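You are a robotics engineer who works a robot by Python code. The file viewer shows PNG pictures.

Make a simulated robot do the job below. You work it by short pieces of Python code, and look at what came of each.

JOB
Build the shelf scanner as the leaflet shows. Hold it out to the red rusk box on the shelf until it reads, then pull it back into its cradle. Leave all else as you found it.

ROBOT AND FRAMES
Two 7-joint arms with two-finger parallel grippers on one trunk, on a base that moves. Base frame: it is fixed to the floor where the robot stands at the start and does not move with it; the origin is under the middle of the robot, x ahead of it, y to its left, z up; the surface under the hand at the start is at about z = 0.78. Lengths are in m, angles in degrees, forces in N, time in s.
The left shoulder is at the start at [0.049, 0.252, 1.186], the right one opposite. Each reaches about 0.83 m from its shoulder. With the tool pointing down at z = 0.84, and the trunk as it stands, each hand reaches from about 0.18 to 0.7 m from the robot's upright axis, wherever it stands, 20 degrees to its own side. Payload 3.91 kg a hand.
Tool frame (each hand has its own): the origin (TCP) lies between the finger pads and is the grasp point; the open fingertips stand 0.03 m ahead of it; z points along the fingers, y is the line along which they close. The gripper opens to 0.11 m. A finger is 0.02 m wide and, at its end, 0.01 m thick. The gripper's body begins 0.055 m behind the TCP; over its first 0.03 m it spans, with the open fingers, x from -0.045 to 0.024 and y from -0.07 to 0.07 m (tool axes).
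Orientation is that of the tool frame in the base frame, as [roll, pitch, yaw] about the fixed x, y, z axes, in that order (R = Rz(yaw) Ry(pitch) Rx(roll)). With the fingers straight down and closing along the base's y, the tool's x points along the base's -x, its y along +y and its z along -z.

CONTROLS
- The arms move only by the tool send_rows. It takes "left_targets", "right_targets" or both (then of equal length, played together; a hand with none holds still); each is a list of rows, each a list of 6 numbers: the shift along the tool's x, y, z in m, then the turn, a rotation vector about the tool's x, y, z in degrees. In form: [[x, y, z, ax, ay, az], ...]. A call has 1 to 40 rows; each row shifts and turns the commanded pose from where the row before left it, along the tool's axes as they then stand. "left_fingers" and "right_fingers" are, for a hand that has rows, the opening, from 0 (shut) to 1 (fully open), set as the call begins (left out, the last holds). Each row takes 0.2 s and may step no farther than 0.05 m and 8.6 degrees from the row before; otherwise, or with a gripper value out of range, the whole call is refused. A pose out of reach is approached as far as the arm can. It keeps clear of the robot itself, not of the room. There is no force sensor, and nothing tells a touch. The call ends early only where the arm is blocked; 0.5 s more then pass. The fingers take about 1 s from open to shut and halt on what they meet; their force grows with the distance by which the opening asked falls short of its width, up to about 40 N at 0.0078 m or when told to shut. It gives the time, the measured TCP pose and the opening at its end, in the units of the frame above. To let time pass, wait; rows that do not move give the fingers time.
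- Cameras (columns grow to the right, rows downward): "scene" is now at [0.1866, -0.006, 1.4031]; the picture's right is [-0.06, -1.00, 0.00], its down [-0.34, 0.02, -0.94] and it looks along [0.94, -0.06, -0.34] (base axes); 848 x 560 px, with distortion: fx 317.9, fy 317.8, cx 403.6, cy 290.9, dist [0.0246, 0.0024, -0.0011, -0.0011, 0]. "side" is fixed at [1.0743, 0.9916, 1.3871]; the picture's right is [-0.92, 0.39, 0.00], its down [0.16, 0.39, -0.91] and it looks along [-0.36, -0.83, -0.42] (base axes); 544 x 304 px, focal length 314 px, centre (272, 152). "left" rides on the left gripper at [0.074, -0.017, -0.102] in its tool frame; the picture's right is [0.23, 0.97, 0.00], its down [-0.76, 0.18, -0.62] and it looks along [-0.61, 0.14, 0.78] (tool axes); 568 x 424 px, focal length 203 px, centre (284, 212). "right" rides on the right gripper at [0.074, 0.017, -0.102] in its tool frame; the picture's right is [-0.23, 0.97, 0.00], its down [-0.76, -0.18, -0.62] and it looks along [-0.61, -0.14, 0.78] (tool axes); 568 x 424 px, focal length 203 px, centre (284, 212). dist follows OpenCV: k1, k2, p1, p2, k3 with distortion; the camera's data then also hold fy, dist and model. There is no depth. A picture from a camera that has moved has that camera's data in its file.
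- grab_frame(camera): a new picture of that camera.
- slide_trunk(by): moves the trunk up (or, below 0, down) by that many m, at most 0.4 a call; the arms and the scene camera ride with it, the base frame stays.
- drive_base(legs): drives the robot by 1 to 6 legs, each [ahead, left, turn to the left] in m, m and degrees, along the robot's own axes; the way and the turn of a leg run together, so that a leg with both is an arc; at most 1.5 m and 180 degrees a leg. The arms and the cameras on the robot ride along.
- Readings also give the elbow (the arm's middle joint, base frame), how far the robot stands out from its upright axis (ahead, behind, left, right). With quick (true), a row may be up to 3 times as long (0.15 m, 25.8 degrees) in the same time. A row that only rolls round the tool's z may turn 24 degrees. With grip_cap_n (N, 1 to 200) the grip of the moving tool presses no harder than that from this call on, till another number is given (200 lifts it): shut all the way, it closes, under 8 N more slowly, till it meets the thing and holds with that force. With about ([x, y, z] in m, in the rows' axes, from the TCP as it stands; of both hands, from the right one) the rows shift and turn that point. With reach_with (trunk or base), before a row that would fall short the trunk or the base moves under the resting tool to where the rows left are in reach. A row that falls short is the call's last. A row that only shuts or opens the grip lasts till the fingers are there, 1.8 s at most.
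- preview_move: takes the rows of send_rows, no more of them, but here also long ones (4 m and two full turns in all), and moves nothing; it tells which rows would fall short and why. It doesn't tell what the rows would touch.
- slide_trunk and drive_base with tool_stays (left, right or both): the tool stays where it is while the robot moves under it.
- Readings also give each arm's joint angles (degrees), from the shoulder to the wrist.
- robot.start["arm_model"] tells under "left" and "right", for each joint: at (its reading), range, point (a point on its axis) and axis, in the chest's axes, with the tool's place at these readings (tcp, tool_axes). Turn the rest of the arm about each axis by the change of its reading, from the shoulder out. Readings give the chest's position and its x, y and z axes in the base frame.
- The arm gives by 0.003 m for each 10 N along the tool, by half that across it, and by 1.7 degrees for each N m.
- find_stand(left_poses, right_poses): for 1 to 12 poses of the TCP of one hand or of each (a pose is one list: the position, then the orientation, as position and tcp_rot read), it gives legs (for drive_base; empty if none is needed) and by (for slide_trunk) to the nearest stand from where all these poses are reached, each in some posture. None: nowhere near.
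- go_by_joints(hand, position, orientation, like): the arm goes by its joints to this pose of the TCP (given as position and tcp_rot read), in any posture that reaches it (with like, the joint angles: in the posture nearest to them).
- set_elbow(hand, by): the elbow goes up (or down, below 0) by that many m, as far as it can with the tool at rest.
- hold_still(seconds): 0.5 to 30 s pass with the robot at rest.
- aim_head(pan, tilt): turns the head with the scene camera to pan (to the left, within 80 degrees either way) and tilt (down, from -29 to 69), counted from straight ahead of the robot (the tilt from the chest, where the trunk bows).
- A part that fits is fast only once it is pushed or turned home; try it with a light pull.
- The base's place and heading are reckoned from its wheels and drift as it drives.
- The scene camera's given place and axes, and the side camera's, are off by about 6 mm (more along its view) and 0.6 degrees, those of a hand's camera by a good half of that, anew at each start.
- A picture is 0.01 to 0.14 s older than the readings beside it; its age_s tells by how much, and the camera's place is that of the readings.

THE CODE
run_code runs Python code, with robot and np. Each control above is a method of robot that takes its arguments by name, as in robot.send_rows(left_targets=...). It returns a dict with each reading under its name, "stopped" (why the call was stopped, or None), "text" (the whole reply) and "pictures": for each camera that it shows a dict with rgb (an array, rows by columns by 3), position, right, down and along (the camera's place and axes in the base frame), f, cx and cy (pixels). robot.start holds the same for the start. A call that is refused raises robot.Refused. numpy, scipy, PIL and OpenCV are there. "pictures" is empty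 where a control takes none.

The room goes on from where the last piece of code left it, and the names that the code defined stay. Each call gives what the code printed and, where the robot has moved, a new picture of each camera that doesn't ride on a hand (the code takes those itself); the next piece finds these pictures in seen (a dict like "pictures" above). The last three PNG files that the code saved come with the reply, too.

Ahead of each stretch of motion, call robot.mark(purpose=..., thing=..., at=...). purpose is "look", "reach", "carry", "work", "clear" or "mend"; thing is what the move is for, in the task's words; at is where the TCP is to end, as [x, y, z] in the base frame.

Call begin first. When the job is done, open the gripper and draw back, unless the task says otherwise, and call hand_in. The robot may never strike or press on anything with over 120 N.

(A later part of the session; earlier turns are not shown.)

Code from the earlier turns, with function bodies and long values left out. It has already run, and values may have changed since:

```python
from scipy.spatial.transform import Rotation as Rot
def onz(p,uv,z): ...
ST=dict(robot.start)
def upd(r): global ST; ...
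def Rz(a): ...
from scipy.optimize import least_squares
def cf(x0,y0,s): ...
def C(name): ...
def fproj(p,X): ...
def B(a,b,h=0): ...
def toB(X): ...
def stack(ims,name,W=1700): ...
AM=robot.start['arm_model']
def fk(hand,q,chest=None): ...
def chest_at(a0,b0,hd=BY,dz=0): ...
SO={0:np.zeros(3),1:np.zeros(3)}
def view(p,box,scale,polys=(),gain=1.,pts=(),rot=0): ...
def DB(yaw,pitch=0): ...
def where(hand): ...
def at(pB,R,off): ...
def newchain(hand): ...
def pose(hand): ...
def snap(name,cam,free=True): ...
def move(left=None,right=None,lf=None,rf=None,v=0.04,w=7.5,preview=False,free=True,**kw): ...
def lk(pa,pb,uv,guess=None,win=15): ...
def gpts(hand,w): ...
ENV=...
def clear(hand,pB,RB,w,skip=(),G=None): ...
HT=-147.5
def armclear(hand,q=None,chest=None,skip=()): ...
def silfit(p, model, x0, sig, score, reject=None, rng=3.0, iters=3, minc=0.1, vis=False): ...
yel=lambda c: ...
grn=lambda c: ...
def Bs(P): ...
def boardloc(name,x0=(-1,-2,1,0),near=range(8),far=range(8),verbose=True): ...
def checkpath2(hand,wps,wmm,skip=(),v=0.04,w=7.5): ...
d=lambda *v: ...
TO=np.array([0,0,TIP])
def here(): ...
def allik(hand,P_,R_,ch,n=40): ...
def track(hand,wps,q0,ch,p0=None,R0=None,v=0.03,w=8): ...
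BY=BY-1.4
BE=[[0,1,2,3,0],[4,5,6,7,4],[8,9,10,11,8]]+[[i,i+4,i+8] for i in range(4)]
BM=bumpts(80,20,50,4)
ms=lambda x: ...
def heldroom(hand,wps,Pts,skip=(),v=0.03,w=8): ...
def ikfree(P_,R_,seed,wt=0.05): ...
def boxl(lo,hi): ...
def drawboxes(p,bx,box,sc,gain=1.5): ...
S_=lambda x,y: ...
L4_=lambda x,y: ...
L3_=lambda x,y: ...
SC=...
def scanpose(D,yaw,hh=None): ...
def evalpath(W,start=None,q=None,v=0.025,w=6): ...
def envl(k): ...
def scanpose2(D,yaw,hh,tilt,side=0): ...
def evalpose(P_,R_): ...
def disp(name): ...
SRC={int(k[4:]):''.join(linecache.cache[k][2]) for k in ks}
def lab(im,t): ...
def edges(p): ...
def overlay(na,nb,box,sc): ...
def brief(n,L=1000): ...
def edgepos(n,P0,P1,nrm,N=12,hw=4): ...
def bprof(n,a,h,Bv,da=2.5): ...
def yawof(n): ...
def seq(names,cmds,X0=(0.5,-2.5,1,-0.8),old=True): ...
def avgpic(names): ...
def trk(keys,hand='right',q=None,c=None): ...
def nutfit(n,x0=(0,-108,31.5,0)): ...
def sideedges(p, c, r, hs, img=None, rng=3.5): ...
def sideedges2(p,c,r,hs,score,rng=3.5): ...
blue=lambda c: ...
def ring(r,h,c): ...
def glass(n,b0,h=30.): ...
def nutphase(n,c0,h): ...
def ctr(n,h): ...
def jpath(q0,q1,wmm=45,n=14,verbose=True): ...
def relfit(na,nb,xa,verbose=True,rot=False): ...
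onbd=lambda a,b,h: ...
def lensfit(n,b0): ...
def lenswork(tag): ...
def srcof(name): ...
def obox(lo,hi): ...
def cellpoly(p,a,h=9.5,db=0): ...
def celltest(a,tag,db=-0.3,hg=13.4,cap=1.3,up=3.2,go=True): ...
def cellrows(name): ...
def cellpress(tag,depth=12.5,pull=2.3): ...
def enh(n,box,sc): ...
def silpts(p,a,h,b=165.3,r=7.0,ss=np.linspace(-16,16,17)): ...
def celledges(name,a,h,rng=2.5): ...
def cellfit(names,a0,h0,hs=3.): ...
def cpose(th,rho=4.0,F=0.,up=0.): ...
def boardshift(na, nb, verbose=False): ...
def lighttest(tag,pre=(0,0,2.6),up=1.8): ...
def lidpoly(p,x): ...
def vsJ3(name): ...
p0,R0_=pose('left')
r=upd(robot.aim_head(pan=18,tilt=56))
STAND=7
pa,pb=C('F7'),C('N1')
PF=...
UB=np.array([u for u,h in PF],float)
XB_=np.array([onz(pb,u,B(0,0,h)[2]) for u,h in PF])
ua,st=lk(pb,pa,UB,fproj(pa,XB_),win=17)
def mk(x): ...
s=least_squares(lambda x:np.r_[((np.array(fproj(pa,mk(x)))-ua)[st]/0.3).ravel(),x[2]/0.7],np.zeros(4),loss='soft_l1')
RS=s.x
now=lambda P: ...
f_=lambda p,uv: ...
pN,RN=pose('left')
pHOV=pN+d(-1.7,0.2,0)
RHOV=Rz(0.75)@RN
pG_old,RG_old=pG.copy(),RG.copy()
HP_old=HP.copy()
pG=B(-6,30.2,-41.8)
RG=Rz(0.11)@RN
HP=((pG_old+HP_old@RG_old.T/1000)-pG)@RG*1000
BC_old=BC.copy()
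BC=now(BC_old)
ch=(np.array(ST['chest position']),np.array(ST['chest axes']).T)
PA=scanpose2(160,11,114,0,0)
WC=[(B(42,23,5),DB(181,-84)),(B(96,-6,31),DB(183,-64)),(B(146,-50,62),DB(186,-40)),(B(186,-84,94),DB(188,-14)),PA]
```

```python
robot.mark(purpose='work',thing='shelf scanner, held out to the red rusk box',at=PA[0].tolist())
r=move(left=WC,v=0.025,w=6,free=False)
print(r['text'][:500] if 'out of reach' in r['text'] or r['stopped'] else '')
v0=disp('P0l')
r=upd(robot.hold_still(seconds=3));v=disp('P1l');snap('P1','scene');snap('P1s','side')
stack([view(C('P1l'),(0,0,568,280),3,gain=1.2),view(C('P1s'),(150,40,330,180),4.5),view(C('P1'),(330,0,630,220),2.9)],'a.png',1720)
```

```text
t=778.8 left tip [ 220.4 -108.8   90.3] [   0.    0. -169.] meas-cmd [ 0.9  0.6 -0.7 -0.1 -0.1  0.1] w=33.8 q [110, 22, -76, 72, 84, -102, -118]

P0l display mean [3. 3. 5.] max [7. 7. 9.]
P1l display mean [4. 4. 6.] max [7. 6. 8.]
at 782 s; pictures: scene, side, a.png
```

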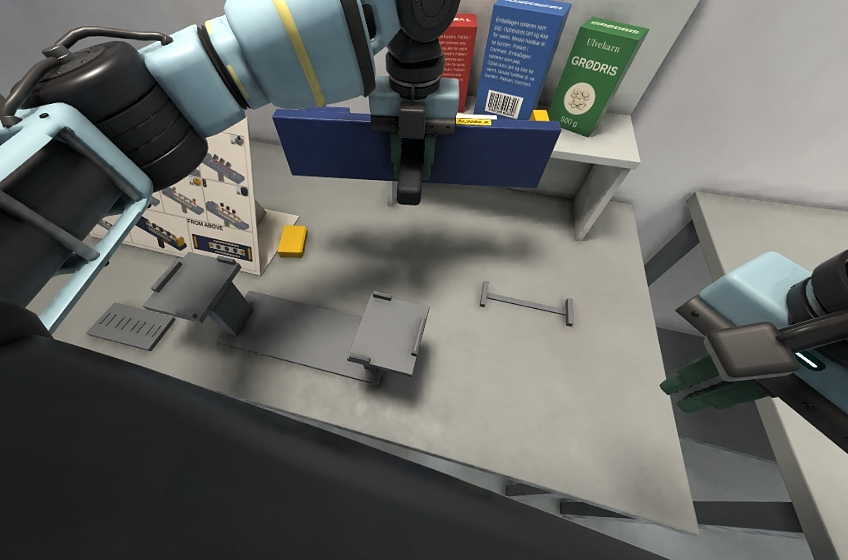

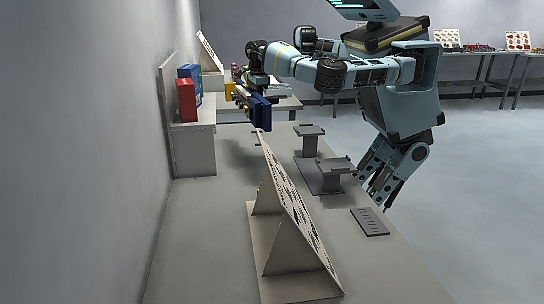

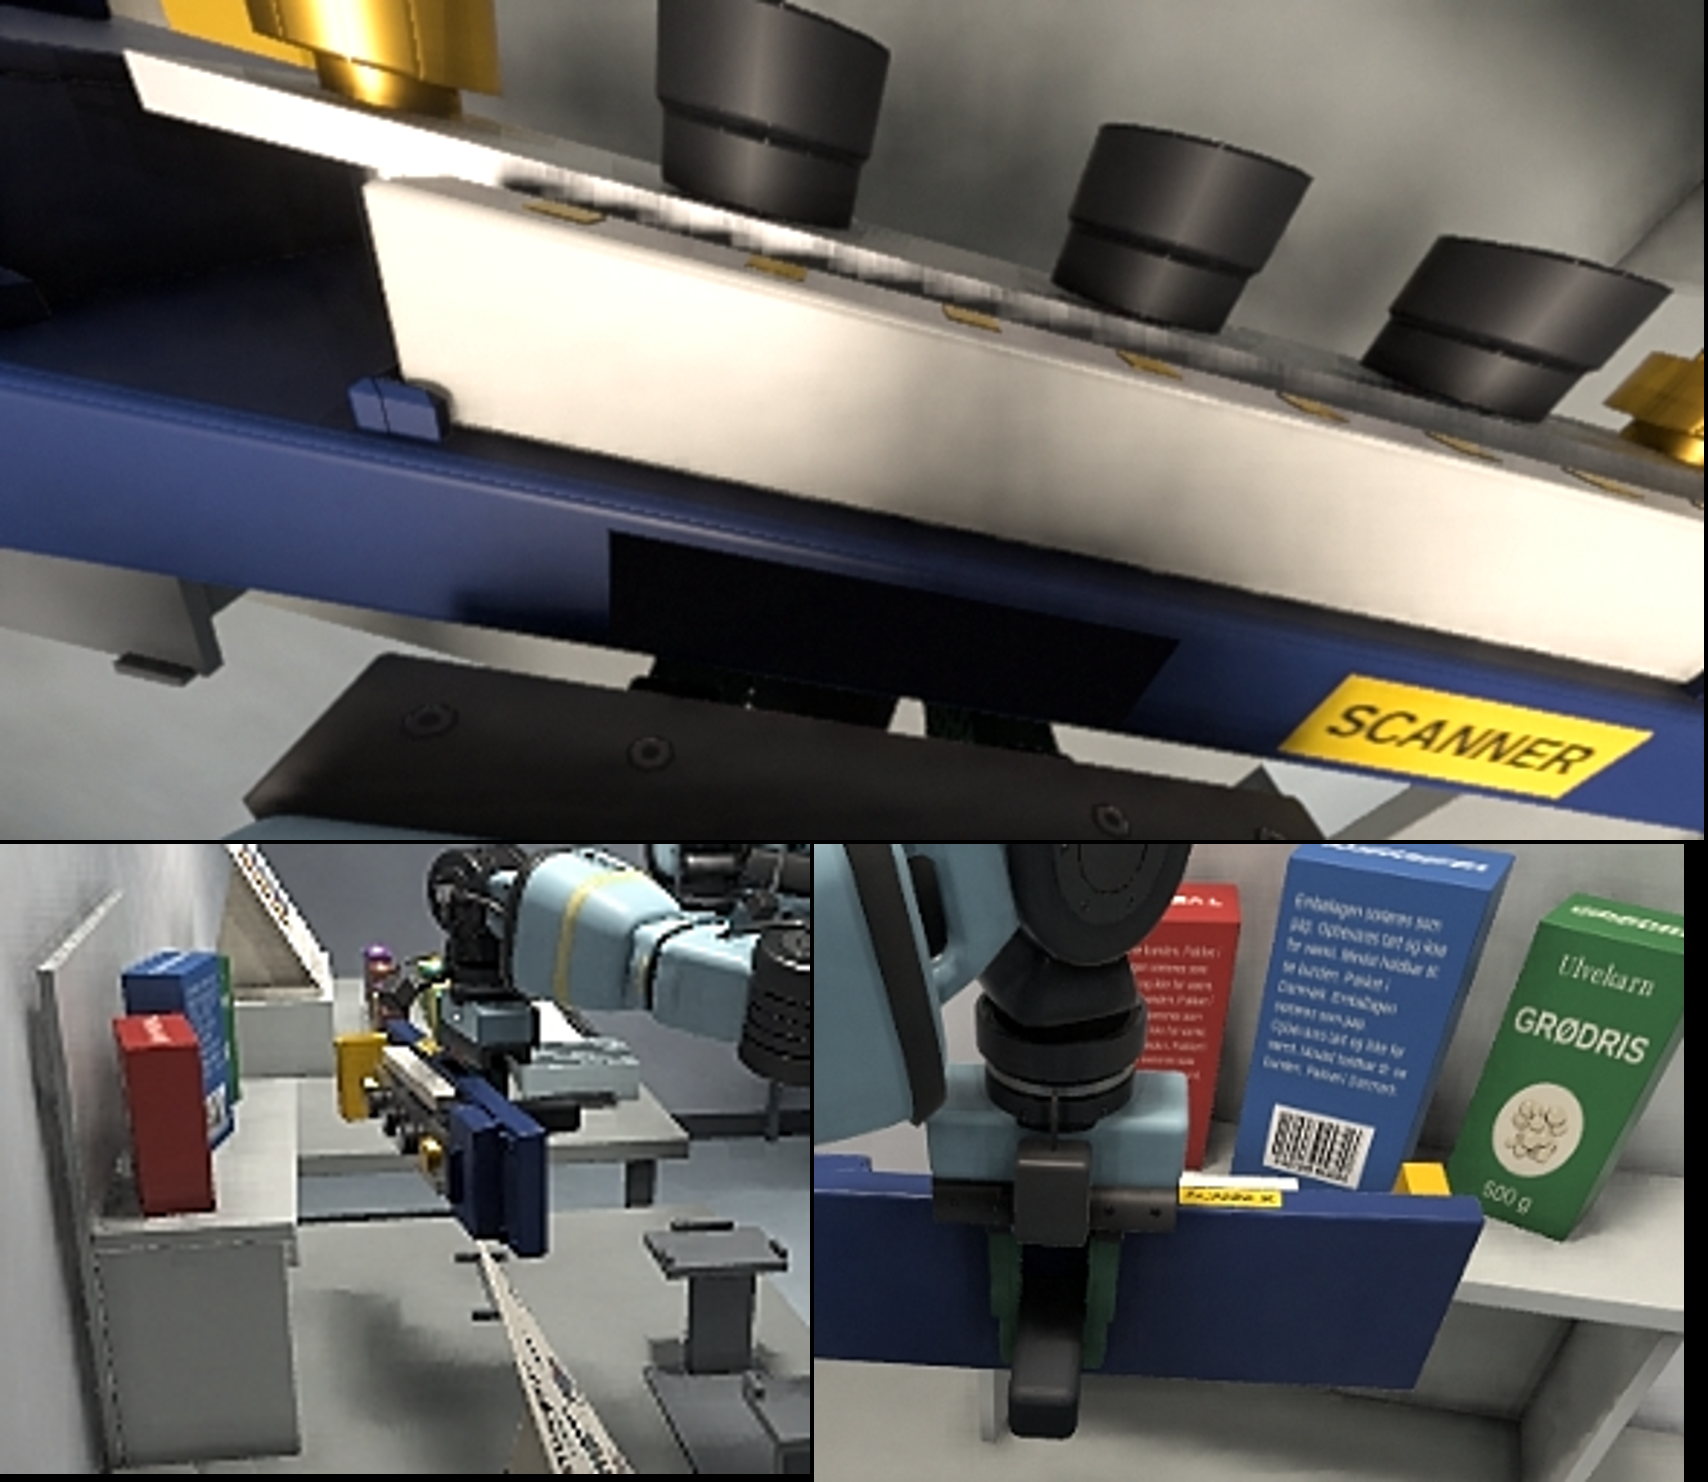

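```python
p=C('P1')
stack([view(p,(255,205,335,280),11,gain=1.2),view(C('N1'),(100,205,200,290),9,gain=1.2),view(C('P1s'),(235,165,295,215),10,gain=1.3),view(C('F13s'),(205,95,255,155),9),view(C('F14s'),(200,85,250,145),9)],'a.png',1800)
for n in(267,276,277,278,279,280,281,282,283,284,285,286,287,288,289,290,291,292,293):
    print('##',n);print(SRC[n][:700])
```

```text
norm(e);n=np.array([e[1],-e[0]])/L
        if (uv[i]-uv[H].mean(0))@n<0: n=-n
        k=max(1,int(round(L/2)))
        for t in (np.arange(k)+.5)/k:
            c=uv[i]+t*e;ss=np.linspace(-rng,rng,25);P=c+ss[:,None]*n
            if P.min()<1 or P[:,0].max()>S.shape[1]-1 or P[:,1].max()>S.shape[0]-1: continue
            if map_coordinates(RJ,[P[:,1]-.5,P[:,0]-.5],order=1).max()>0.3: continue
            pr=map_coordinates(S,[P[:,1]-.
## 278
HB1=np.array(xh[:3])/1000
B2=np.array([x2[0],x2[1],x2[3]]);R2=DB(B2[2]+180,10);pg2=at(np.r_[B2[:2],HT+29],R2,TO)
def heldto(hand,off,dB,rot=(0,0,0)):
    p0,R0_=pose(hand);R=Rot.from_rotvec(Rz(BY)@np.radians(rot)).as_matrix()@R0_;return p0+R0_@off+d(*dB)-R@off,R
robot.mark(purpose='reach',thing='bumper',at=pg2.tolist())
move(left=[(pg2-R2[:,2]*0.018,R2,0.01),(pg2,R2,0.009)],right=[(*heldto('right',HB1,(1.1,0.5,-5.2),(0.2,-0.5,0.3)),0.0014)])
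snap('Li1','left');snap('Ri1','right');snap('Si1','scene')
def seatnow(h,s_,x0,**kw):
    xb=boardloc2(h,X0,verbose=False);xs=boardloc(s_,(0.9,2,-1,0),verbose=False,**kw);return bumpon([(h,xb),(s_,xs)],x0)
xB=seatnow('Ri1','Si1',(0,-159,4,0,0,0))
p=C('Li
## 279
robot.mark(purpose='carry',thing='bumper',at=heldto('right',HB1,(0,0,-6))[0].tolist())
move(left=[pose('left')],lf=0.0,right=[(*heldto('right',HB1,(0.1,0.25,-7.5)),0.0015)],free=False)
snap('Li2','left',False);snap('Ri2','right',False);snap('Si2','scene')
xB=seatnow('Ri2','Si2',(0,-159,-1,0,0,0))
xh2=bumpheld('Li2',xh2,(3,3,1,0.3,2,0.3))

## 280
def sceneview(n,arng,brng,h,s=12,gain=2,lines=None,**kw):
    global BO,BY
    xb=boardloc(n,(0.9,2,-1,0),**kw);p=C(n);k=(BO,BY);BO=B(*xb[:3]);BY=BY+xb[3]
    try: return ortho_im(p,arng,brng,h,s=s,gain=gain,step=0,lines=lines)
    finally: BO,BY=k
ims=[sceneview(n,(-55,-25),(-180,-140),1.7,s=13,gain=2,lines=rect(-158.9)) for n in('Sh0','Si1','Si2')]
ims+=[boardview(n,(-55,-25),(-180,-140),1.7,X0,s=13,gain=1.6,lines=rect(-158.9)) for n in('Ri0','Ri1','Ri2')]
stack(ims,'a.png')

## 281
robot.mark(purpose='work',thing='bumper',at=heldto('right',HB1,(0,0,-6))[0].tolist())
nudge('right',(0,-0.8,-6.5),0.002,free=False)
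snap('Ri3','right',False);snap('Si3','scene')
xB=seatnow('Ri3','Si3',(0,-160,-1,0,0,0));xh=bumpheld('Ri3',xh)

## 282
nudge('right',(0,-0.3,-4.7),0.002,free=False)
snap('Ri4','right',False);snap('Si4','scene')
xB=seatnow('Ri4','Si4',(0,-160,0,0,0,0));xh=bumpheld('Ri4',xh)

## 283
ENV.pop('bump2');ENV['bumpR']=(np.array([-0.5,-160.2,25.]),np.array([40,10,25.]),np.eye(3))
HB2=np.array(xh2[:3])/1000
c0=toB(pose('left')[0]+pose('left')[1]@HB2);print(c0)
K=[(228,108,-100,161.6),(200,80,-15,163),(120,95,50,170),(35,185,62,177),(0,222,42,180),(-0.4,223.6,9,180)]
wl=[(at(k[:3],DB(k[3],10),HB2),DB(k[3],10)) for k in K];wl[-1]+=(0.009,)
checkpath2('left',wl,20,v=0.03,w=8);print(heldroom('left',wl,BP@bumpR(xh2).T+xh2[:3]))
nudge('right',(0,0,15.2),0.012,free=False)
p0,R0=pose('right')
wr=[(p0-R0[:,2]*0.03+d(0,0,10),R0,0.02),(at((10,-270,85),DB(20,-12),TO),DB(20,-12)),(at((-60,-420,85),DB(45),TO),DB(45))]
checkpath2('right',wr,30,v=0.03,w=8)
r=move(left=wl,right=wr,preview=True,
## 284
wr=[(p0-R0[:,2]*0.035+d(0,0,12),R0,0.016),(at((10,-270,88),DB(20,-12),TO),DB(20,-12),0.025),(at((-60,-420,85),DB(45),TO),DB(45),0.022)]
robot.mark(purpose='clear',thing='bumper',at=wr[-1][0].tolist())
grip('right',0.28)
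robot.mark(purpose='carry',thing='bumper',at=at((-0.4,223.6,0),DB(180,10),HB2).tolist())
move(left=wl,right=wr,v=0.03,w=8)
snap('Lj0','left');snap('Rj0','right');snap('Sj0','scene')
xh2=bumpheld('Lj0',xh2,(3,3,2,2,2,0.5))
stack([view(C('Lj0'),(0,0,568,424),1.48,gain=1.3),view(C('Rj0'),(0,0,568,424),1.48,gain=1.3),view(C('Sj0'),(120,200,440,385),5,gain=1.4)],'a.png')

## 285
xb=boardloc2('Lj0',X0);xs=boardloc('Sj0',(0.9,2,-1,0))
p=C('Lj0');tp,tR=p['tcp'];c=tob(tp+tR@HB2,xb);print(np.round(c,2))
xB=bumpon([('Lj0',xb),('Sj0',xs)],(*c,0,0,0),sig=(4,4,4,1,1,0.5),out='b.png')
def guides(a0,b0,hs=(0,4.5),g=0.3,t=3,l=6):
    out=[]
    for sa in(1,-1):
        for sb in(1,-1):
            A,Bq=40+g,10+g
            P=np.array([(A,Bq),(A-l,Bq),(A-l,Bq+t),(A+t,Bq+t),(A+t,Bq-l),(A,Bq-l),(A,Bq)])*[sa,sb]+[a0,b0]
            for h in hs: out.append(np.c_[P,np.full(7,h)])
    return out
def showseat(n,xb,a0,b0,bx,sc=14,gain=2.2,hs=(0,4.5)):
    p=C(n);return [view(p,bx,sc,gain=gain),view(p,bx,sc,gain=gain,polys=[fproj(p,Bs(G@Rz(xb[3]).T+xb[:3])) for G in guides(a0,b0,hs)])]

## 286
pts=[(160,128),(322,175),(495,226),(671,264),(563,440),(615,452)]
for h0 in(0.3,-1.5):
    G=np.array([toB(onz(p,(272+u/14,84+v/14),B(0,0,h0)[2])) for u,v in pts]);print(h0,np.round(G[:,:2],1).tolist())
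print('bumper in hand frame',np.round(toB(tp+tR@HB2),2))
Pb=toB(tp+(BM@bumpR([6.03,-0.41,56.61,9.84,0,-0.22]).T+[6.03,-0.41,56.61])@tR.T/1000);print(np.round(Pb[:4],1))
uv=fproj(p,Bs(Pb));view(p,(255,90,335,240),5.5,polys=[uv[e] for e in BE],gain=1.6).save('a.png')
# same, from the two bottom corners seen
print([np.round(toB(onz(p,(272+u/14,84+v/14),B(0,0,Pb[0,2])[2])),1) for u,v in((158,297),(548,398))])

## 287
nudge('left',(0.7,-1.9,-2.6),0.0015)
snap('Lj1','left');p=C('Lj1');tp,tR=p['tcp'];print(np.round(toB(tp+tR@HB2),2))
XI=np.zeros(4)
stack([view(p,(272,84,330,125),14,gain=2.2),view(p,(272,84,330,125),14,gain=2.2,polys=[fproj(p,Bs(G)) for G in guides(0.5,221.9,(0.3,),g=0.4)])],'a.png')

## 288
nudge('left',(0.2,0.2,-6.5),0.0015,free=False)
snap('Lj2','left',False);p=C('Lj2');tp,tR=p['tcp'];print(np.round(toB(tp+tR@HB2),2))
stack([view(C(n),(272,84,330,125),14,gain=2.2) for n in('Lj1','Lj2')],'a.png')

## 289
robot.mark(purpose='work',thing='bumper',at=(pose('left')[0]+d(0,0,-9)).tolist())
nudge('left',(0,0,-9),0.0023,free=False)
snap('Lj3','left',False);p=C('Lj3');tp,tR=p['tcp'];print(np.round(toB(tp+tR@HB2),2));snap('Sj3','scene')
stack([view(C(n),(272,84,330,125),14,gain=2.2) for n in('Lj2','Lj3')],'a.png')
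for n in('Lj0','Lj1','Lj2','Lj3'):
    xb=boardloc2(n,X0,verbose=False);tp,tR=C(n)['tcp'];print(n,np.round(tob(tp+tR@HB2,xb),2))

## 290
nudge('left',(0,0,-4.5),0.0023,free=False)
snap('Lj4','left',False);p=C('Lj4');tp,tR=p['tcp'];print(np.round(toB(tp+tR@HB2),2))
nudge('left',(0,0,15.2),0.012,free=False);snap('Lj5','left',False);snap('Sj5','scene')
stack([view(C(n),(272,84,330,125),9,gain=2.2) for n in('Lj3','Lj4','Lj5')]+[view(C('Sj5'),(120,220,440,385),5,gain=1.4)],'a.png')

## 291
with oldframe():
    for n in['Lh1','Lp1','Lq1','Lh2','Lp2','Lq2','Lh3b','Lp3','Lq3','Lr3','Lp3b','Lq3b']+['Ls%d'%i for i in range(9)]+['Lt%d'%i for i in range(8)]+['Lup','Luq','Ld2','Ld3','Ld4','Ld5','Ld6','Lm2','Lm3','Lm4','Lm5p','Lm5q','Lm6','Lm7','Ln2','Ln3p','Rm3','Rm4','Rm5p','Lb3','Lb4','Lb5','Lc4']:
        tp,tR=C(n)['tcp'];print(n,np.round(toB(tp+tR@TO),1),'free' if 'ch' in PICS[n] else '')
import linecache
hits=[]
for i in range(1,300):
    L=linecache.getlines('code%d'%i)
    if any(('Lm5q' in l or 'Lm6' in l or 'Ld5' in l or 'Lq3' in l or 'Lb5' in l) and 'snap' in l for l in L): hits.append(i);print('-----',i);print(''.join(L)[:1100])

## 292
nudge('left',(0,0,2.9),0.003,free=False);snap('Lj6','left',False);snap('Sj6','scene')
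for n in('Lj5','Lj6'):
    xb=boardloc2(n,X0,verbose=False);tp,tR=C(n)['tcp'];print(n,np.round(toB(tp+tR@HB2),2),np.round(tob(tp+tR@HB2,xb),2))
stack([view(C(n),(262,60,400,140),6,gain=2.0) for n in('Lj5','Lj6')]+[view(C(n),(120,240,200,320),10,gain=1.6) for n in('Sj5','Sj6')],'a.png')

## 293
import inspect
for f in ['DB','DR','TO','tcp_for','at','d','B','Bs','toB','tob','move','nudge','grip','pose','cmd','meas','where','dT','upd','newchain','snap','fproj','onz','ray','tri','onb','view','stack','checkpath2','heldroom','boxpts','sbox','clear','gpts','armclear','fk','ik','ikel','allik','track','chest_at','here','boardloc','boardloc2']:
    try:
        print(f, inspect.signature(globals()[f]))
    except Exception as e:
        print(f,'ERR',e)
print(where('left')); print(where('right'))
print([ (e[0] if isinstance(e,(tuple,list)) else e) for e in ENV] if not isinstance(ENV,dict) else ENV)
at 782 s; pictures: a.png
```

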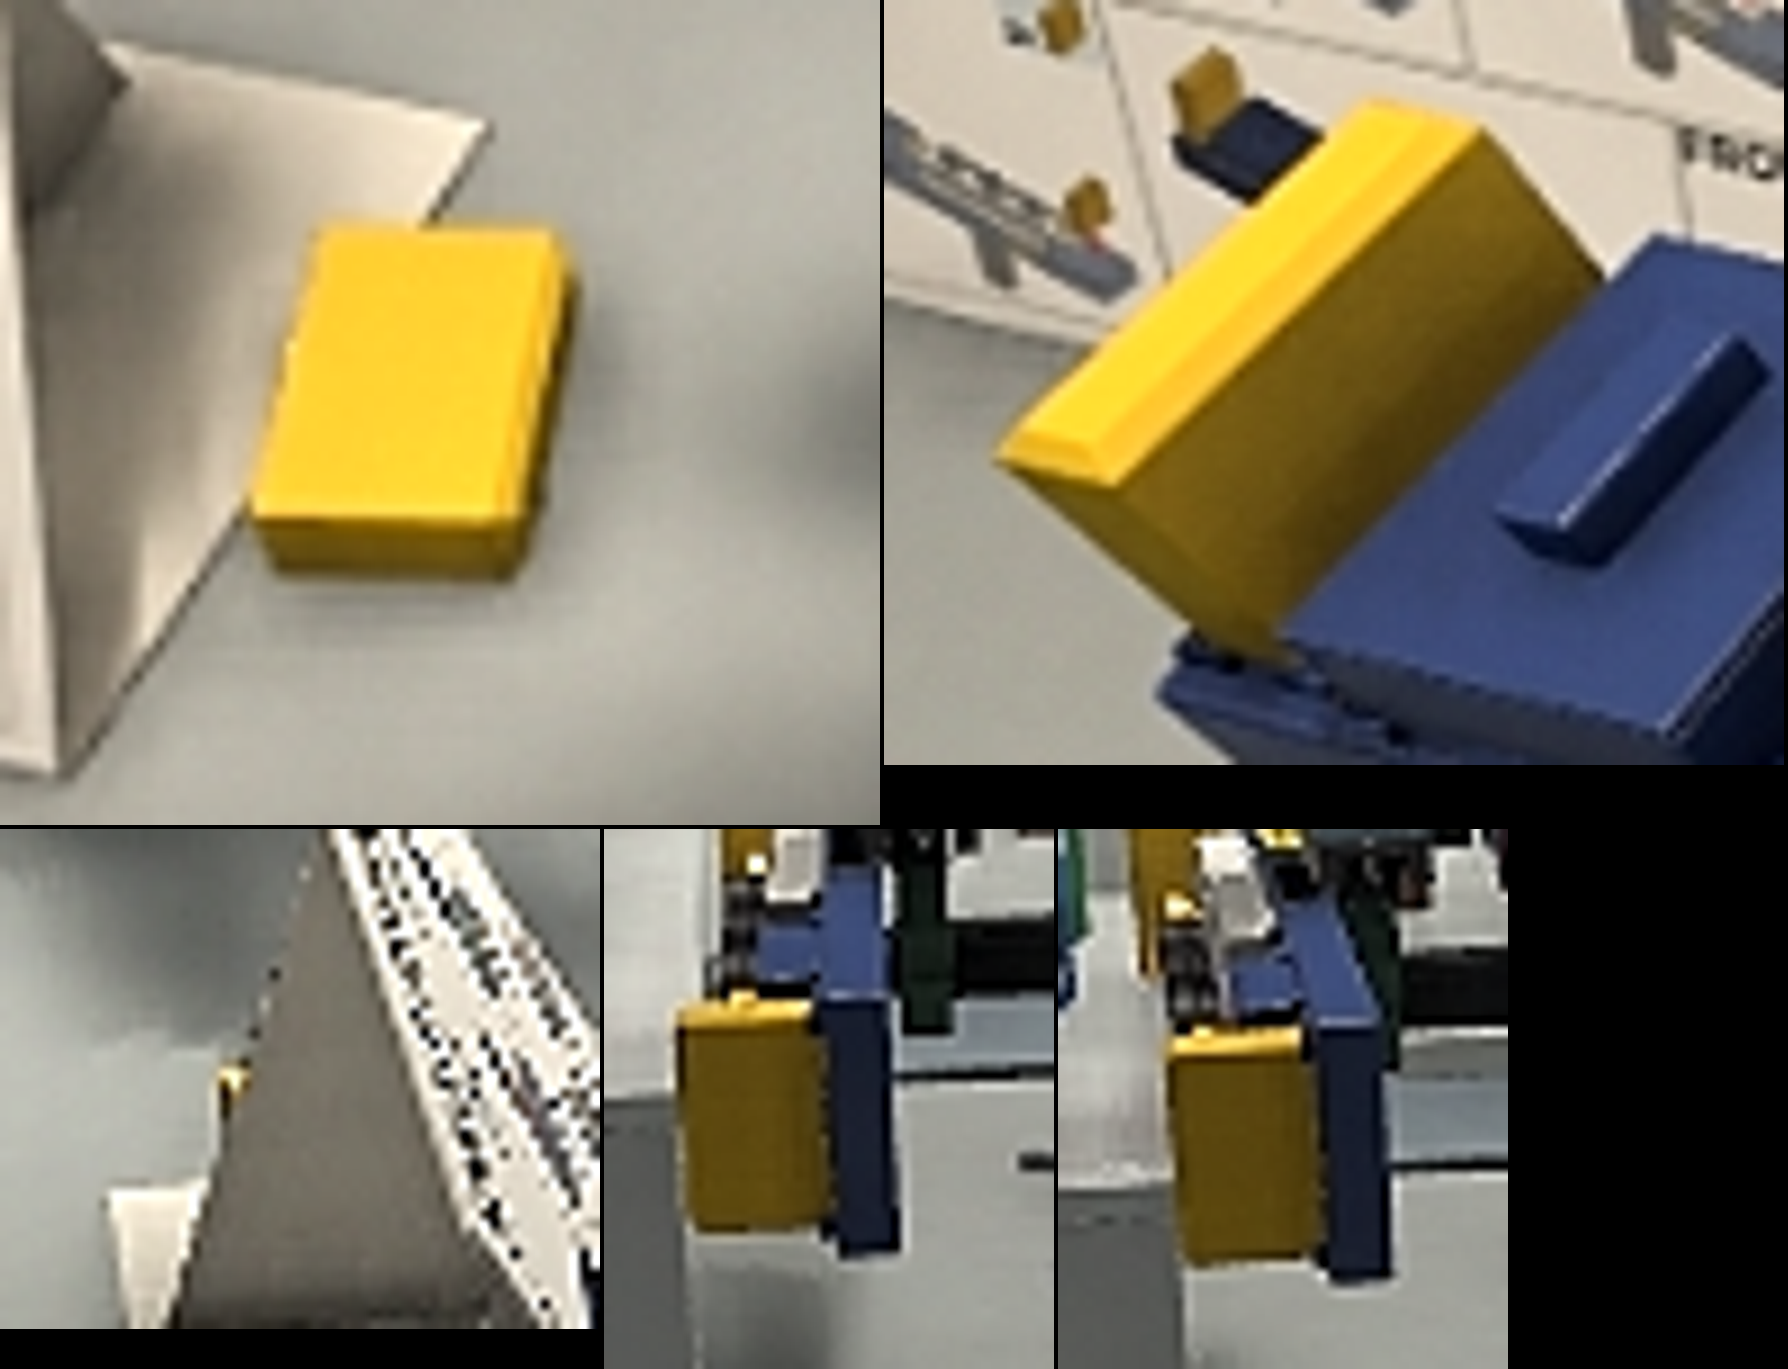

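```python
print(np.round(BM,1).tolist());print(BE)
for k in('bumpR','bumpheld','bumpon'): print(srcof(k)[1][:1300])
p=C('P1');f=cf(255,205,11)
ua=np.array([(247,119),(38,80),(298,218),(260,274),(92,236),(409,13),(383,124)],float)
ub,st=lk(C('N1'),p,ua,ua,win=13);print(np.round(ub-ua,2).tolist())
cor=[((317,228),(40,10,0)),((552,231),(40,10,45)),((521,519),(-40,10,45)),((250,517),(-40,10,0)),((275,577),(-40,-10,0)),((515,579),(-40,-10,45))]
for uv,m in cor: print(m,np.round(toB(onz(p,f(*uv),B(0,0,HT+10+m[1])[2])),1))
print('sheet',np.round(toB(onz(p,[f(490,124),f(62,778),f(250,515)],B(0,0,HT+2)[2]))))
```

```text
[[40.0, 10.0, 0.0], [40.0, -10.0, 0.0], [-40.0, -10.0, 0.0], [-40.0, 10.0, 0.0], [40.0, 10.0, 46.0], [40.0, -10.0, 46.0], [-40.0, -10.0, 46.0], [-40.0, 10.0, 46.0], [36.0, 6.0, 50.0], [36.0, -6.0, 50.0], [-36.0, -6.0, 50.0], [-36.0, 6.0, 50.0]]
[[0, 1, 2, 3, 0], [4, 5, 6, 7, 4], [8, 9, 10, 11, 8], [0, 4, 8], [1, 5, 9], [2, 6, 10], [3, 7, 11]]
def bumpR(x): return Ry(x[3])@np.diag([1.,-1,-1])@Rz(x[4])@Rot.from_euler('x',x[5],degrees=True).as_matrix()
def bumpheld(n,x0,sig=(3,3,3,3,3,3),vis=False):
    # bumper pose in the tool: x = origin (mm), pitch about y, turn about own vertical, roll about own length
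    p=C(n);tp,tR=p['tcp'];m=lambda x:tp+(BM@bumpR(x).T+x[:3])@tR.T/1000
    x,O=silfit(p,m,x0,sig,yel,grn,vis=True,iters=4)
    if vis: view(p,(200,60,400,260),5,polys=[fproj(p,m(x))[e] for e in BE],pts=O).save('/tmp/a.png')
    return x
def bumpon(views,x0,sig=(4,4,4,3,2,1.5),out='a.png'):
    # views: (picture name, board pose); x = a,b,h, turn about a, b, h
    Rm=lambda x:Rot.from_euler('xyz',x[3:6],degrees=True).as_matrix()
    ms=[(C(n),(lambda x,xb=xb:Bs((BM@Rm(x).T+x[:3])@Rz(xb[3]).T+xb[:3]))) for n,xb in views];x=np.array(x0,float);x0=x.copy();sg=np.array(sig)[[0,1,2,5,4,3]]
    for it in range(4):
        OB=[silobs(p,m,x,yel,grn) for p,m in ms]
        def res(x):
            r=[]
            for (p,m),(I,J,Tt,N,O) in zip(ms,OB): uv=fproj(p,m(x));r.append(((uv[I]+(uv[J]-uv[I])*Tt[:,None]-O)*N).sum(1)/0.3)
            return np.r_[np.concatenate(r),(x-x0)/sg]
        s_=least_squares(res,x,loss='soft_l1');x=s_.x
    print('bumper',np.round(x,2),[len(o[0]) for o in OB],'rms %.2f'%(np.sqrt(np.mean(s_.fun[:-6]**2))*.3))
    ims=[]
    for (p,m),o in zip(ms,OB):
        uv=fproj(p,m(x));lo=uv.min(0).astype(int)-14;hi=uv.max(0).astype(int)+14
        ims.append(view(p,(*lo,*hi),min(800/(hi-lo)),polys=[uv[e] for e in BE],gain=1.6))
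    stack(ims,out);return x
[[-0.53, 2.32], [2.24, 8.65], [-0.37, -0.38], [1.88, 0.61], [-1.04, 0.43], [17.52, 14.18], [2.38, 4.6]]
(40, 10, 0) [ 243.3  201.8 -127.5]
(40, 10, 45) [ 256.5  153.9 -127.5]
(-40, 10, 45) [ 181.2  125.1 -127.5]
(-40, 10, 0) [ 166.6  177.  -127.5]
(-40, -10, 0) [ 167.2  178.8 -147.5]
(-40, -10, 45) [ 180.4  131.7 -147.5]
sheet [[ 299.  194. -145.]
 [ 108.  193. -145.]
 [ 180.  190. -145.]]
at 782 s; pictures: none, as the robot has not moved
```

```python
Rb=lambda x:Rz(x[3])@Rot.from_euler('x',90+x[4],degrees=True).as_matrix()@Rot.from_euler('z',x[5],degrees=True).as_matrix()
xb0=silfit(C('P1'),lambda x:Bs(BM@Rb(x).T+x[:3]),(205,189.5,-136.5,17.6,0,0),(4,4,0.7,3,1.5,1.5),yel,grn,iters=4)
print(xb0,np.round(Rb(xb0),2))
p=C('P1');uv=fproj(p,Bs(BM@Rb(xb0).T+xb0[:3]));view(p,(265,212,320,268),14,polys=[uv[e] for e in BE]).save('a.png')
def gripframe(lean,side,cam):
    # tool axes in the bumper's own frame (x length, y thickness, z height); the wrist leans 'lean' degrees from the top toward side*y
    z=-np.array([0,side*np.sin(np.radians(lean)),np.cos(np.radians(lean))]);y=np.array([cam*1.,0,0]);return np.c_[np.cross(y,z),y,z]
def toolfor(Rbump,org,G,tip=(0,0,25)):
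    R=Rz(BY)@Rbump@G;return at(org+Rbump@np.array(tip,float),R,TO),R
a0,b0,h0=here();qr=np.array(ST['right_joint angles']);print(np.round(AM['right']['range']))
for cam in(1,-1):
    G=gripframe(45,1,cam);Pp,Rp_=toolfor(Rb(xb0),xb0[:3],G);Pq,Rq_=toolfor(Rz(180),np.array([0,221,1.]),G)
    print('cam',cam,'pick x,z',np.round(Rz(-BY)@Rp_[:,0],2),np.round(Rz(-BY)@Rp_[:,2],2),'place',np.round(Rz(-BY)@Rq_[:,0],2),np.round(Rz(-BY)@Rq_[:,2],2))
    for dh_ in(35,42,50):
        c2=chest_at(a0,b0,BY+h0+dh_)
        print('  ',dh_,[np.round(q).astype(int).tolist() for q in allik('right',Pp,Rp_,c2,25)][:4],'|',[np.round(q).astype(int).tolist() for q in allik('right',Pq,Rq_,c2,25)][:4])
```

```text
sil [ 205.16  188.32 -135.85   16.23    1.03    0.18] 54 rms 0.28
[ 205.1632  188.3155 -135.854    16.2329    1.0297    0.1757] [[ 0.96  0.    0.28]
 [ 0.28 -0.02 -0.96]
 [ 0.    1.   -0.02]]
[[ -66.  170.]
 [ -23.  147.]
 [-147.  147.]
 [   2.  144.]
 [-164.  164.]
 [-115.  115.]
 [-172.  172.]]
cam 1 pick x,z [-0.2   0.67  0.72] [-0.2   0.69 -0.69] place [-0.   -0.71 -0.71] [ 0.    0.71 -0.71]
   35 [] | [[82, 1, -65, 83, 46, -63, 13], [103, 5, -93, 83, -119, 44, -149]]
   42 [[84, 10, -71, 28, -69, 49, -72], [76, 0, -11, 28, 54, -64, 105], [86, -16, 75, 28, 157, 69, -96]] | [[80, 10, -63, 91, 44, -66, 19], [101, 15, -90, 91, -125, 48, -143], [59, -10, -32, 91, -158, 83, 172]]
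   50 [[65, -4, 22, 51, 27, -79, 103], [66, 17, -27, 51, 69, -61, 120], [79, 29, -70, 51, -74, 43, -59], [80, -18, 72, 51, 164, 81, -99]] | [[78, 20, -60, 100, 42, -68, 25], [54, -6, -24, 100, -161, 88, 172], [98, 26, -86, 100, -130, 53, -139]]
cam -1 pick x,z [ 0.2  -0.67 -0.72] [-0.2   0.69 -0.69] place [0.   0.71 0.71] [ 0.    0.71 -0.71]
   35 [] | [[64, -14, -38, 83, 26, -78, 172], [93, 4, -80, 83, 55, -54, -157], [93, 4, -80, 83, -125, 54, 23]]
   42 [[76, 2, -21, 28, 63, -61, -73], [100, 5, -143, 28, -164, -41, -94], [86, 10, -78, 28, -62, 47, 107], [97, -14, 129, 28, 112, 60, 74]] | [[59, -10, -32, 91, 22, -83, 172], [90, 13, -76, 91, -130, 58, 27], [93, 14, -80, 91, 52, -55, -150]]
   50 [[84, 30, -82, 51, -63, 39, 118], [67, 20, -35, 51, 75, -58, -59], [108, -8, 147, 51, 105, 58, 57], [64, 12, -14, 51, 58, -67, -63]] | [[85, 23, -70, 100, -134, 63, 31], [54, -6, -24, 100, 19, -88, 172], [92, 25, -78, 100, 48, -58, -144]]
at 782 s; pictures: a.png
```

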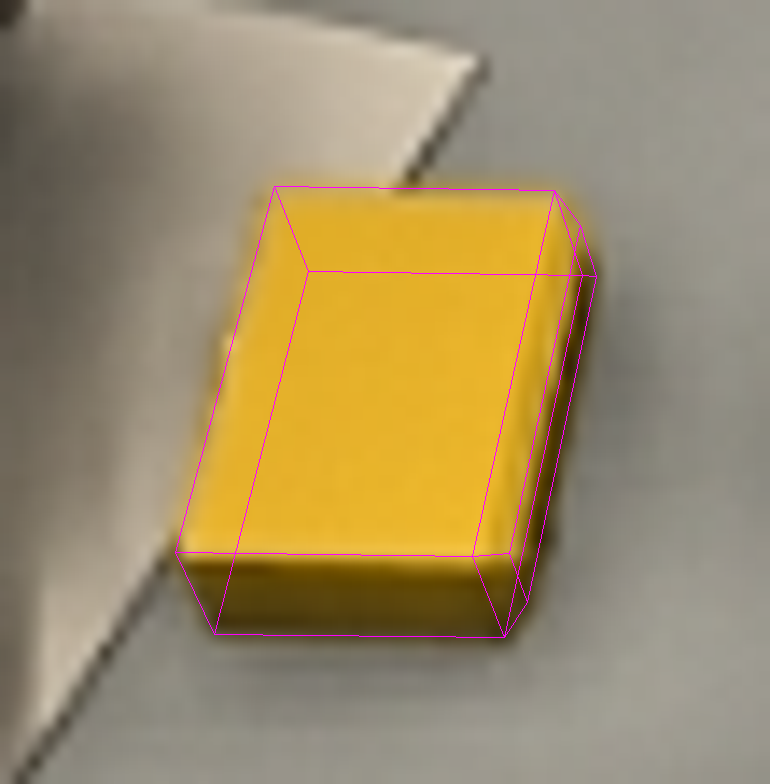

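```python
q0=np.array(ST['left_joint angles'])
WB=[(B(186,-84,94),DB(188,-14)),(B(146,-50,62),DB(186,-40)),(B(96,-6,31),DB(183,-64)),(B(42,23,5),DB(181,-84)),(pHOV,RHOV,0.015)]
print(heldroom('left',WB,HP,SC,v=0.025,w=6));o=track('left',[pose('left')]+WB,q0,ch,v=0.025,w=6);print(max(x[1] for x in o),min(armclear('left',x[0],ch,SC)[0] for x in o))
robot.mark(purpose='mend',thing='shelf scanner (back to its cradle, as a bumper fell off)',at=(pHOV-[0,0,0.03]).tolist())
r=move(left=WB,v=0.025,w=6,free=False)
print(r['text'][:500] if 'out of reach' in r['text'] or r['stopped'] else '')
snap('Q0','scene');snap('Q0l','left',False);print(boardloc('Q0',(-1,4.4,28.4,0.6)))
ub,st=lk(C('N1'),C('Q0'),ua,ua,win=13);print('leaflet, red box, shelf',np.round(ub-ua,2).tolist())
a0,b0,h0=here();q=np.array(ST['left_joint angles']);pl,Rl=pose('left')
for s in np.linspace(0,1,7):
    c3=chest_at(a0,b0,BY+h0+48*s);o=track('left',[(pl,Rl),(pl+d(0,0,0.1),Rl)],q,c3);q=o[-1][0];P_,Q_,e_=fk('right',qr,c3)
    print(round(48*s),'L',np.round(q).astype(int).tolist(),'e%.1f'%o[-1][1],armclear('left',q,c3,SC)[:2],'| R',np.round(toB(P_)),np.round(toB(e_)),armclear('right',qr,c3)[:2])
```

```text
[(57, 'shelf'), (68, 'shelf'), (67, 'leaflet'), (60, 'leaflet'), (54, 'leaflet'), (47, 'leaflet'), (40, 'leaflet'), (35, 'leaflet'), (33, 'leaflet'), (35, 'leaflet'), (39, 'leaflet'), (45, 'leaflet'), (51, 'leaflet'), (59, 'cradleR'), (48, 'cradleR'), (38, 'cradleR'), (31, 'cradleR'), (26, 'cradleR'), (22, 'cradleR'), (19, 'cradleR'), (16, 'cradleR')]
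0.003690888953528354 71
t=786.8 left tip [ 20.2  34.2 -11.8] [  23.9   89.6 -155.2] meas-cmd [-0.1 -0.6 -1.1 -0.1  0.   0.3] w=33.8 q [68, 64, -115, 137, -63, -94, -68]

Q0 board [-1.14  3.57 27.04  0.92] 8 8 med 0.10
[-1.1384  3.5748 27.036   0.9236]
leaflet, red box, shelf [[0.07, 0.03], [0.22, -0.01], [0.07, -0.02], [-0.11, 2.07], [0.17, -0.01], [0.0, 0.13], [0.05, 0.04]]
0 L [63, 65, -110, 137, -64, -93, -69] e0.0 (89, 'cradleL2') | R [ -52. -430.  151.] [-109. -726.  273.] (325, 'table2')
8 L [65, 59, -106, 134, -60, -84, -72] e0.0 (101, 'cradleL2') | R [ -26. -383.  151.] [ -42. -684.  273.] (318, 'bumpR')
16 L [67, 52, -103, 130, -57, -76, -74] e0.0 (112, 'cradleL2') | R [  -8. -333.  151.] [  19. -634.  273.] (290, 'bumpR')
24 L [70, 45, -102, 125, -54, -69, -76] e0.0 (121, 'cradleL2') | R [   4. -281.  151.] [  72. -575.  273.] (268, 'bumpR')
32 L [72, 38, -101, 120, -52, -62, -77] e0.0 (131, 'cradleL2') | R [   8. -228.  151.] [ 116. -510.  273.] (248, 'bumpR')
40 L [73, 30, -101, 115, -50, -56, -77] e0.0 (136, 'cradleL2') | R [   4. -175.  151.] [ 151. -439.  273.] (226, 'bumpR')
48 L [75, 23, -101, 109, -49, -49, -77] e0.0 (136, 'cradleL2') | R [  -7. -123.  151.] [ 175. -364.  273.] (213, 'bumpR')
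at 787 s; pictures: scene, side
```

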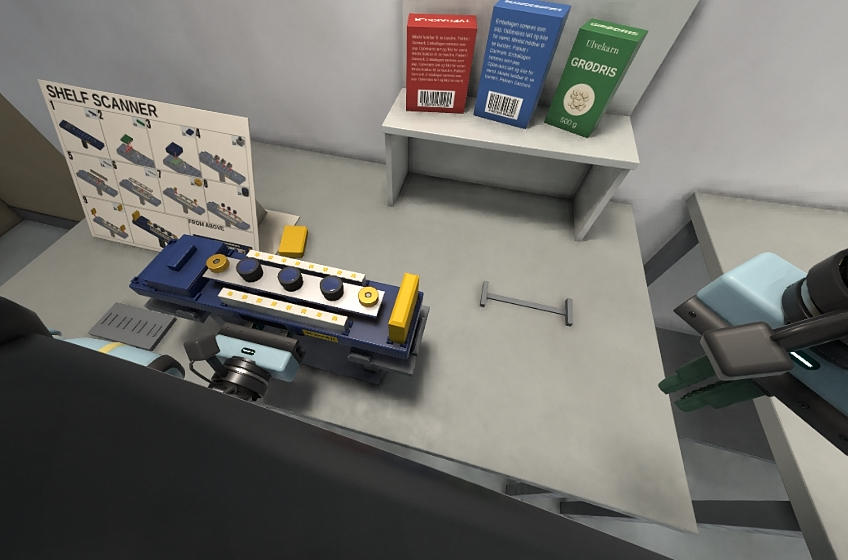

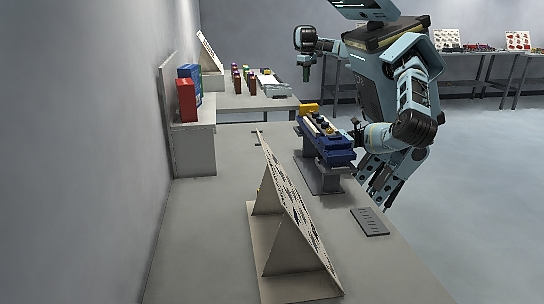

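```python
robot.mark(purpose='mend',thing='bumper (turn so that the right hand reaches it)',at=B(212,165,-120).tolist())
r=upd(robot.drive_base(legs=[[0,0,48]],tool_stays='left'));print(r['stopped'],r['text'][:700]);print(here())
r=upd(robot.aim_head(pan=-20,tilt=56))
STAND=8;SO[STAND]=np.zeros(3);newchain('left');newchain('right')
snap('R0','scene');snap('R0l','left',False);print(toB(pose('left')[0]),where('right'))
xs=boardloc('R0',(1,0,28,0.5))
def roomshift(ref,name,PF,x0=np.zeros(4)):
    pa,pb=C(ref),C(name);UA=np.array([u for u,h in PF],float);XA=np.array([toB(onz(pa,u,B(0,0,h)[2])) for u,h in PF])
    mk=lambda x:Bs(XA@Rz(x[3]).T+x[:3]);x=np.array(x0,float)
    for it in range(2):
        ub,st=lk(pa,pb,UA,fproj(pb,mk(x)),win=17)
        s=least_squares(lambda x:np.r_[((np.array(fproj(pb,mk(x)))-ub)[st]/0.3).ravel(),x[2]/0.7],x,loss='soft_l1');x=s.x
    print(name,'room vs',ref,np.round(x,2),np.round(np.linalg.norm((s.fun[:-1]*.3).reshape(-1,2),axis=1),1).tolist());return x
PF6=[((557,302),-135),((553,323),-135),((653,334),-135),((650,359),-135),((478,128),67),((467,209),HT),((376,209),HT+3),((178,62),115),((354,110),115),((184,293),-143),((235,317),-143),((208,269),-143),((86,266),HT),((193,204),HT),((487,385),-26),((437,387),HT+4),((520,97),104)]
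print(boardloc('M5',(1.5,-2,0,0)))
RS8=roomshift('N0','R0',PF6)
```

```text
None clock: 794.5
left_position: [0.4856, 0.0381, 0.9188]
left_tcp_rot: [160.8, -89.5, 5.0]
left_grip_width: 0.0338
left_joint angles: [83.3, 20.8, -109.3, 109.1, -47.5, -54.8, -70.1]
left_elbow: [0.1664, 0.3428, 1.0229]
right_position: [0.4426, -0.116, 1.0742]
right_tcp_rot: [-180.0, -0.4, 166.3]
right_grip_width: 0.0066
right_joint angles: [112.8, 50.5, -73.8, 135.8, -76.8, 101.1, -48.6]
right_elbow: [0.5566, -0.3987, 1.198]
trunk travel left (down, up): [-0.443, 0.071]
robot x, y, heading: [0.0612, -0.1205, 30.8]
stands out: [0.485, 0.28, 0.41, 0.561]
chest position: [0.0886, -0.1041, 1.1909]
chest axes: [[0.7983, 0.4755, -0.3695], [-0.5117, 0.8591, 0.0001], [0.3175, 0.189, 0.9292]]
head pan, 
[-376.4065 -230.3268   45.6224]
[ -6.8392  31.8602 -11.6447] (array([  -8.7, -128.8,  116.1]), array([-0. ,  0.4,  1.1]))
R0 board [ 0.11  1.65 27.73  0.49] 8 8 med 0.07
M5 board [ 1.95 -1.38 -0.9  -0.09] 8 8 med 0.05
[ 1.9515 -1.3802 -0.904  -0.0908]
R0 room vs N0 [ 0.32 -0.16  0.06 -0.08] [0.2, 0.2, 0.1, 7.0, 58.2, 7.9, 0.2, 0.1, 0.2, 0.2, 0.1, 0.1, 0.4, 0.2, 0.0, 1.2, 10.2]
at 796 s; pictures: scene, side
```

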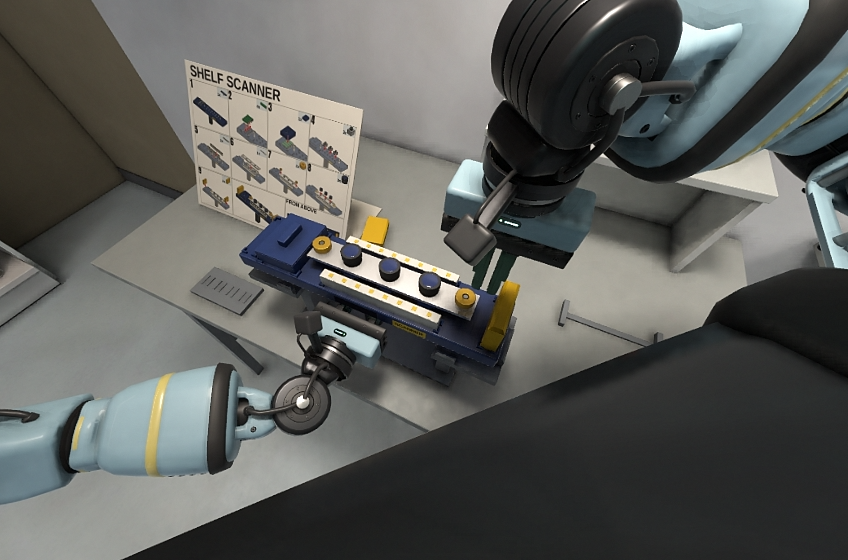

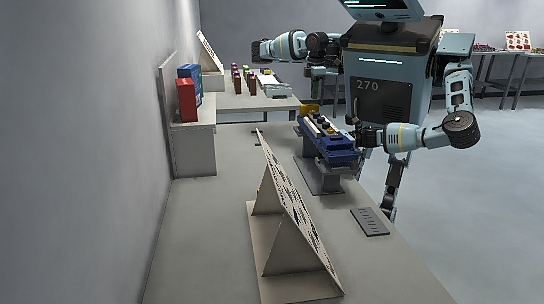

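```python
ch=(np.array(ST['chest position']),np.array(ST['chest axes']).T);q0=np.array(ST['right_joint angles'])
xb1=silfit(C('R0'),lambda x:Bs(BM@Rb(x).T+x[:3]),np.r_[xb0[:3]+[2,-5,0],xb0[3:]],(4,4,0.5,2,1,1),yel,grn,iters=4)
p=C('R0');uv=fproj(p,Bs(BM@Rb(xb1).T+xb1[:3]));view(p,(350,205,405,260),14,polys=[uv[e] for e in BE]).save('a.png')
# room model into this stand's frame
for k in ENV:
    c,hf,R=ENV[k];ENV[k]=(np.array(c,float)+[3.1,-5.9,0],hf,Rz(-0.6)@R)
ENV_bumpL=ENV.pop('bumpL');SC.remove('bumpL')
xbh=xb1.copy();xbh[:3]-=[0.7,1.2,-1.0]
GB=gripframe(45,1,-1);Pp,Rp_=toolfor(Rb(xbh),xbh[:3],GB,tip=(0,1,24));print('tip',np.round(toB(Pp+Rp_@TO),1))
pre=Pp-Rp_[:,2]*0.055
Rmid=Rot.from_rotvec(Rot.from_matrix(Rp_@DB(-253.8).T).as_rotvec()*0.45).as_matrix()@DB(-253.8)
WR=[(at((45,-85,122),DB(-70),TO),DB(-70)),(at((110,-25,120),DB(-140),TO),DB(-140)),(at((175,35,95),DB(-205),TO),DB(-205)),(at((222,95,0),Rmid,TO),Rmid),(pre-Rp_[:,2]*0.02+d(0,0,12),Rp_),(pre,Rp_,0.012)]
checkpath2('right',WR,100,v=0.04,w=14)
o=track('right',[pose('right')]+WR+[(Pp,Rp_)],q0,ch,v=0.04,w=14)
for i,(q,e,el) in enumerate(o):
    if i%3==0 or i==len(o)-1: print(i,np.round(q).astype(int).tolist(),'e%.1f'%e,armclear('right',q,ch)[:3])
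print(clear('right',toB(Pp),Rz(-BY)@Rp_,96,(),gpts('right',96)));print(srcof('clear')[1])
G_,lab_=gpts('right',96);Y=toB(Pp+G_@Rp_.T/1000);print({k:round(float(Y[lab_==k,2].min()-HT-1.5),1) for k in set(lab_)},'max b',Y[:,1].max())
```

```text
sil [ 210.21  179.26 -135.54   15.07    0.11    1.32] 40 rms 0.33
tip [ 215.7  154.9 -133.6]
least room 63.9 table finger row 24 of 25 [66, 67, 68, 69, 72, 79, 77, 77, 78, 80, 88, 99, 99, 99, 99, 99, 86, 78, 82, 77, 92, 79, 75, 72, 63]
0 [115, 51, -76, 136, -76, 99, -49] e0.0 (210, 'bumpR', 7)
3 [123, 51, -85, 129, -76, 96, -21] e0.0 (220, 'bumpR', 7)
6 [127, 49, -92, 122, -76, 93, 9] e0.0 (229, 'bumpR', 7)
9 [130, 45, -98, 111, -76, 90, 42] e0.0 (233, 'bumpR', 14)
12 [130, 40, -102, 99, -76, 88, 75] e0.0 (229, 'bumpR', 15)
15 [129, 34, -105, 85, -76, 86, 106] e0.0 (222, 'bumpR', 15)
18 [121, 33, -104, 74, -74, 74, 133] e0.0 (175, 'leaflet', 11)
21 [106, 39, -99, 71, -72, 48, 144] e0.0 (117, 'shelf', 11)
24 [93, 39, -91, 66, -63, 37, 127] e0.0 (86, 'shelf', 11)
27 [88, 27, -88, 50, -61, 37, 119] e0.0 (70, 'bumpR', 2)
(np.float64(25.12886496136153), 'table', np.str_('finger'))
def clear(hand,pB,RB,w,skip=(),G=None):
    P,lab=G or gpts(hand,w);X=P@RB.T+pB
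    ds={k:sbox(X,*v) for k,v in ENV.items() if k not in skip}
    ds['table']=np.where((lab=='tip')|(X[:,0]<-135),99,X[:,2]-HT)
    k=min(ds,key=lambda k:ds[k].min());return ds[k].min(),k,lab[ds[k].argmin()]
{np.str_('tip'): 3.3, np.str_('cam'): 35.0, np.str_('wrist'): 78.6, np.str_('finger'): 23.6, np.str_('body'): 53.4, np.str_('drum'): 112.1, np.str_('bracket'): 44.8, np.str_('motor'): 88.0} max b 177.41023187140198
at 796 s; pictures: a.png
```

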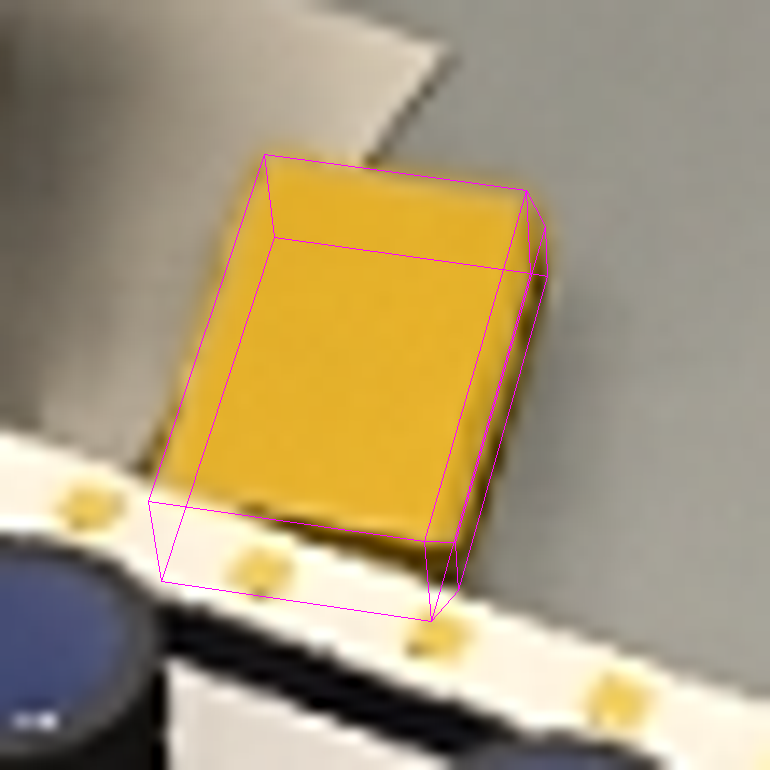

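```python
pl,Rl=pose('left');RL8=Rz(-0.66)@Rl;pL8=pl+d(2.5,-3.0,-29.0)
WL=[(pL8+d(0,0,24),RL8,0.004),(pL8+d(0,0,6),RL8,0.005),(pL8,RL8,0.003)]
robot.mark(purpose='mend',thing='bumper (fallen on the table)',at=Pp.tolist())
r=move(left=WL,right=WR,rf=0.9,v=0.04,w=14,quick=True,free=False)
print(r['text'][:500] if 'out of reach' in r['text'] or r['stopped'] else '')
snap('R1r','right',False);snap('R1','scene');snap('R1l','left',False);print(boardloc('R1',(2.3,-1.5,-0.9,-0.2)))
xb2=silfit(C('R1r'),lambda x:Bs(BM@Rb(x).T+x[:3]),xbh,(4,4,1,2,1.5,1.5),yel,grn,iters=5)
p=C('R1r');uv=fproj(p,Bs(BM@Rb(xb2).T+xb2[:3]));view(p,(130,20,440,270),5,gain=1.3,polys=[uv[e] for e in BE]).save('a.png')
```

```text
t=802.0 left tip [ 24.7  28.8 -40.9] [  20.9   89.5 -159.2] meas-cmd [ 0.9 -1.1  1.1  0.2  0.1 -0.1] w=33.8 q [80, 19, -110, 104, -52, -53, -67]
t=802.0 right tip [225.  117.  -94.8] [ -1.9 -45.1 106.4] meas-cmd [-0.4 -0.  -0.2 -0.  -0.  -0.1] w=98.7 q [82, 36, -72, 64, -79, 44, 130]

R1 board [ 3.91 -3.18 -1.07 -0.25] 8 8 med 0.06
[ 3.9131 -3.1764 -1.068  -0.254 ]
sil [ 211.74  178.24 -134.67   16.41    5.71    0.25] 138 rms 0.21
at 802 s; pictures: scene, side, a.png
```

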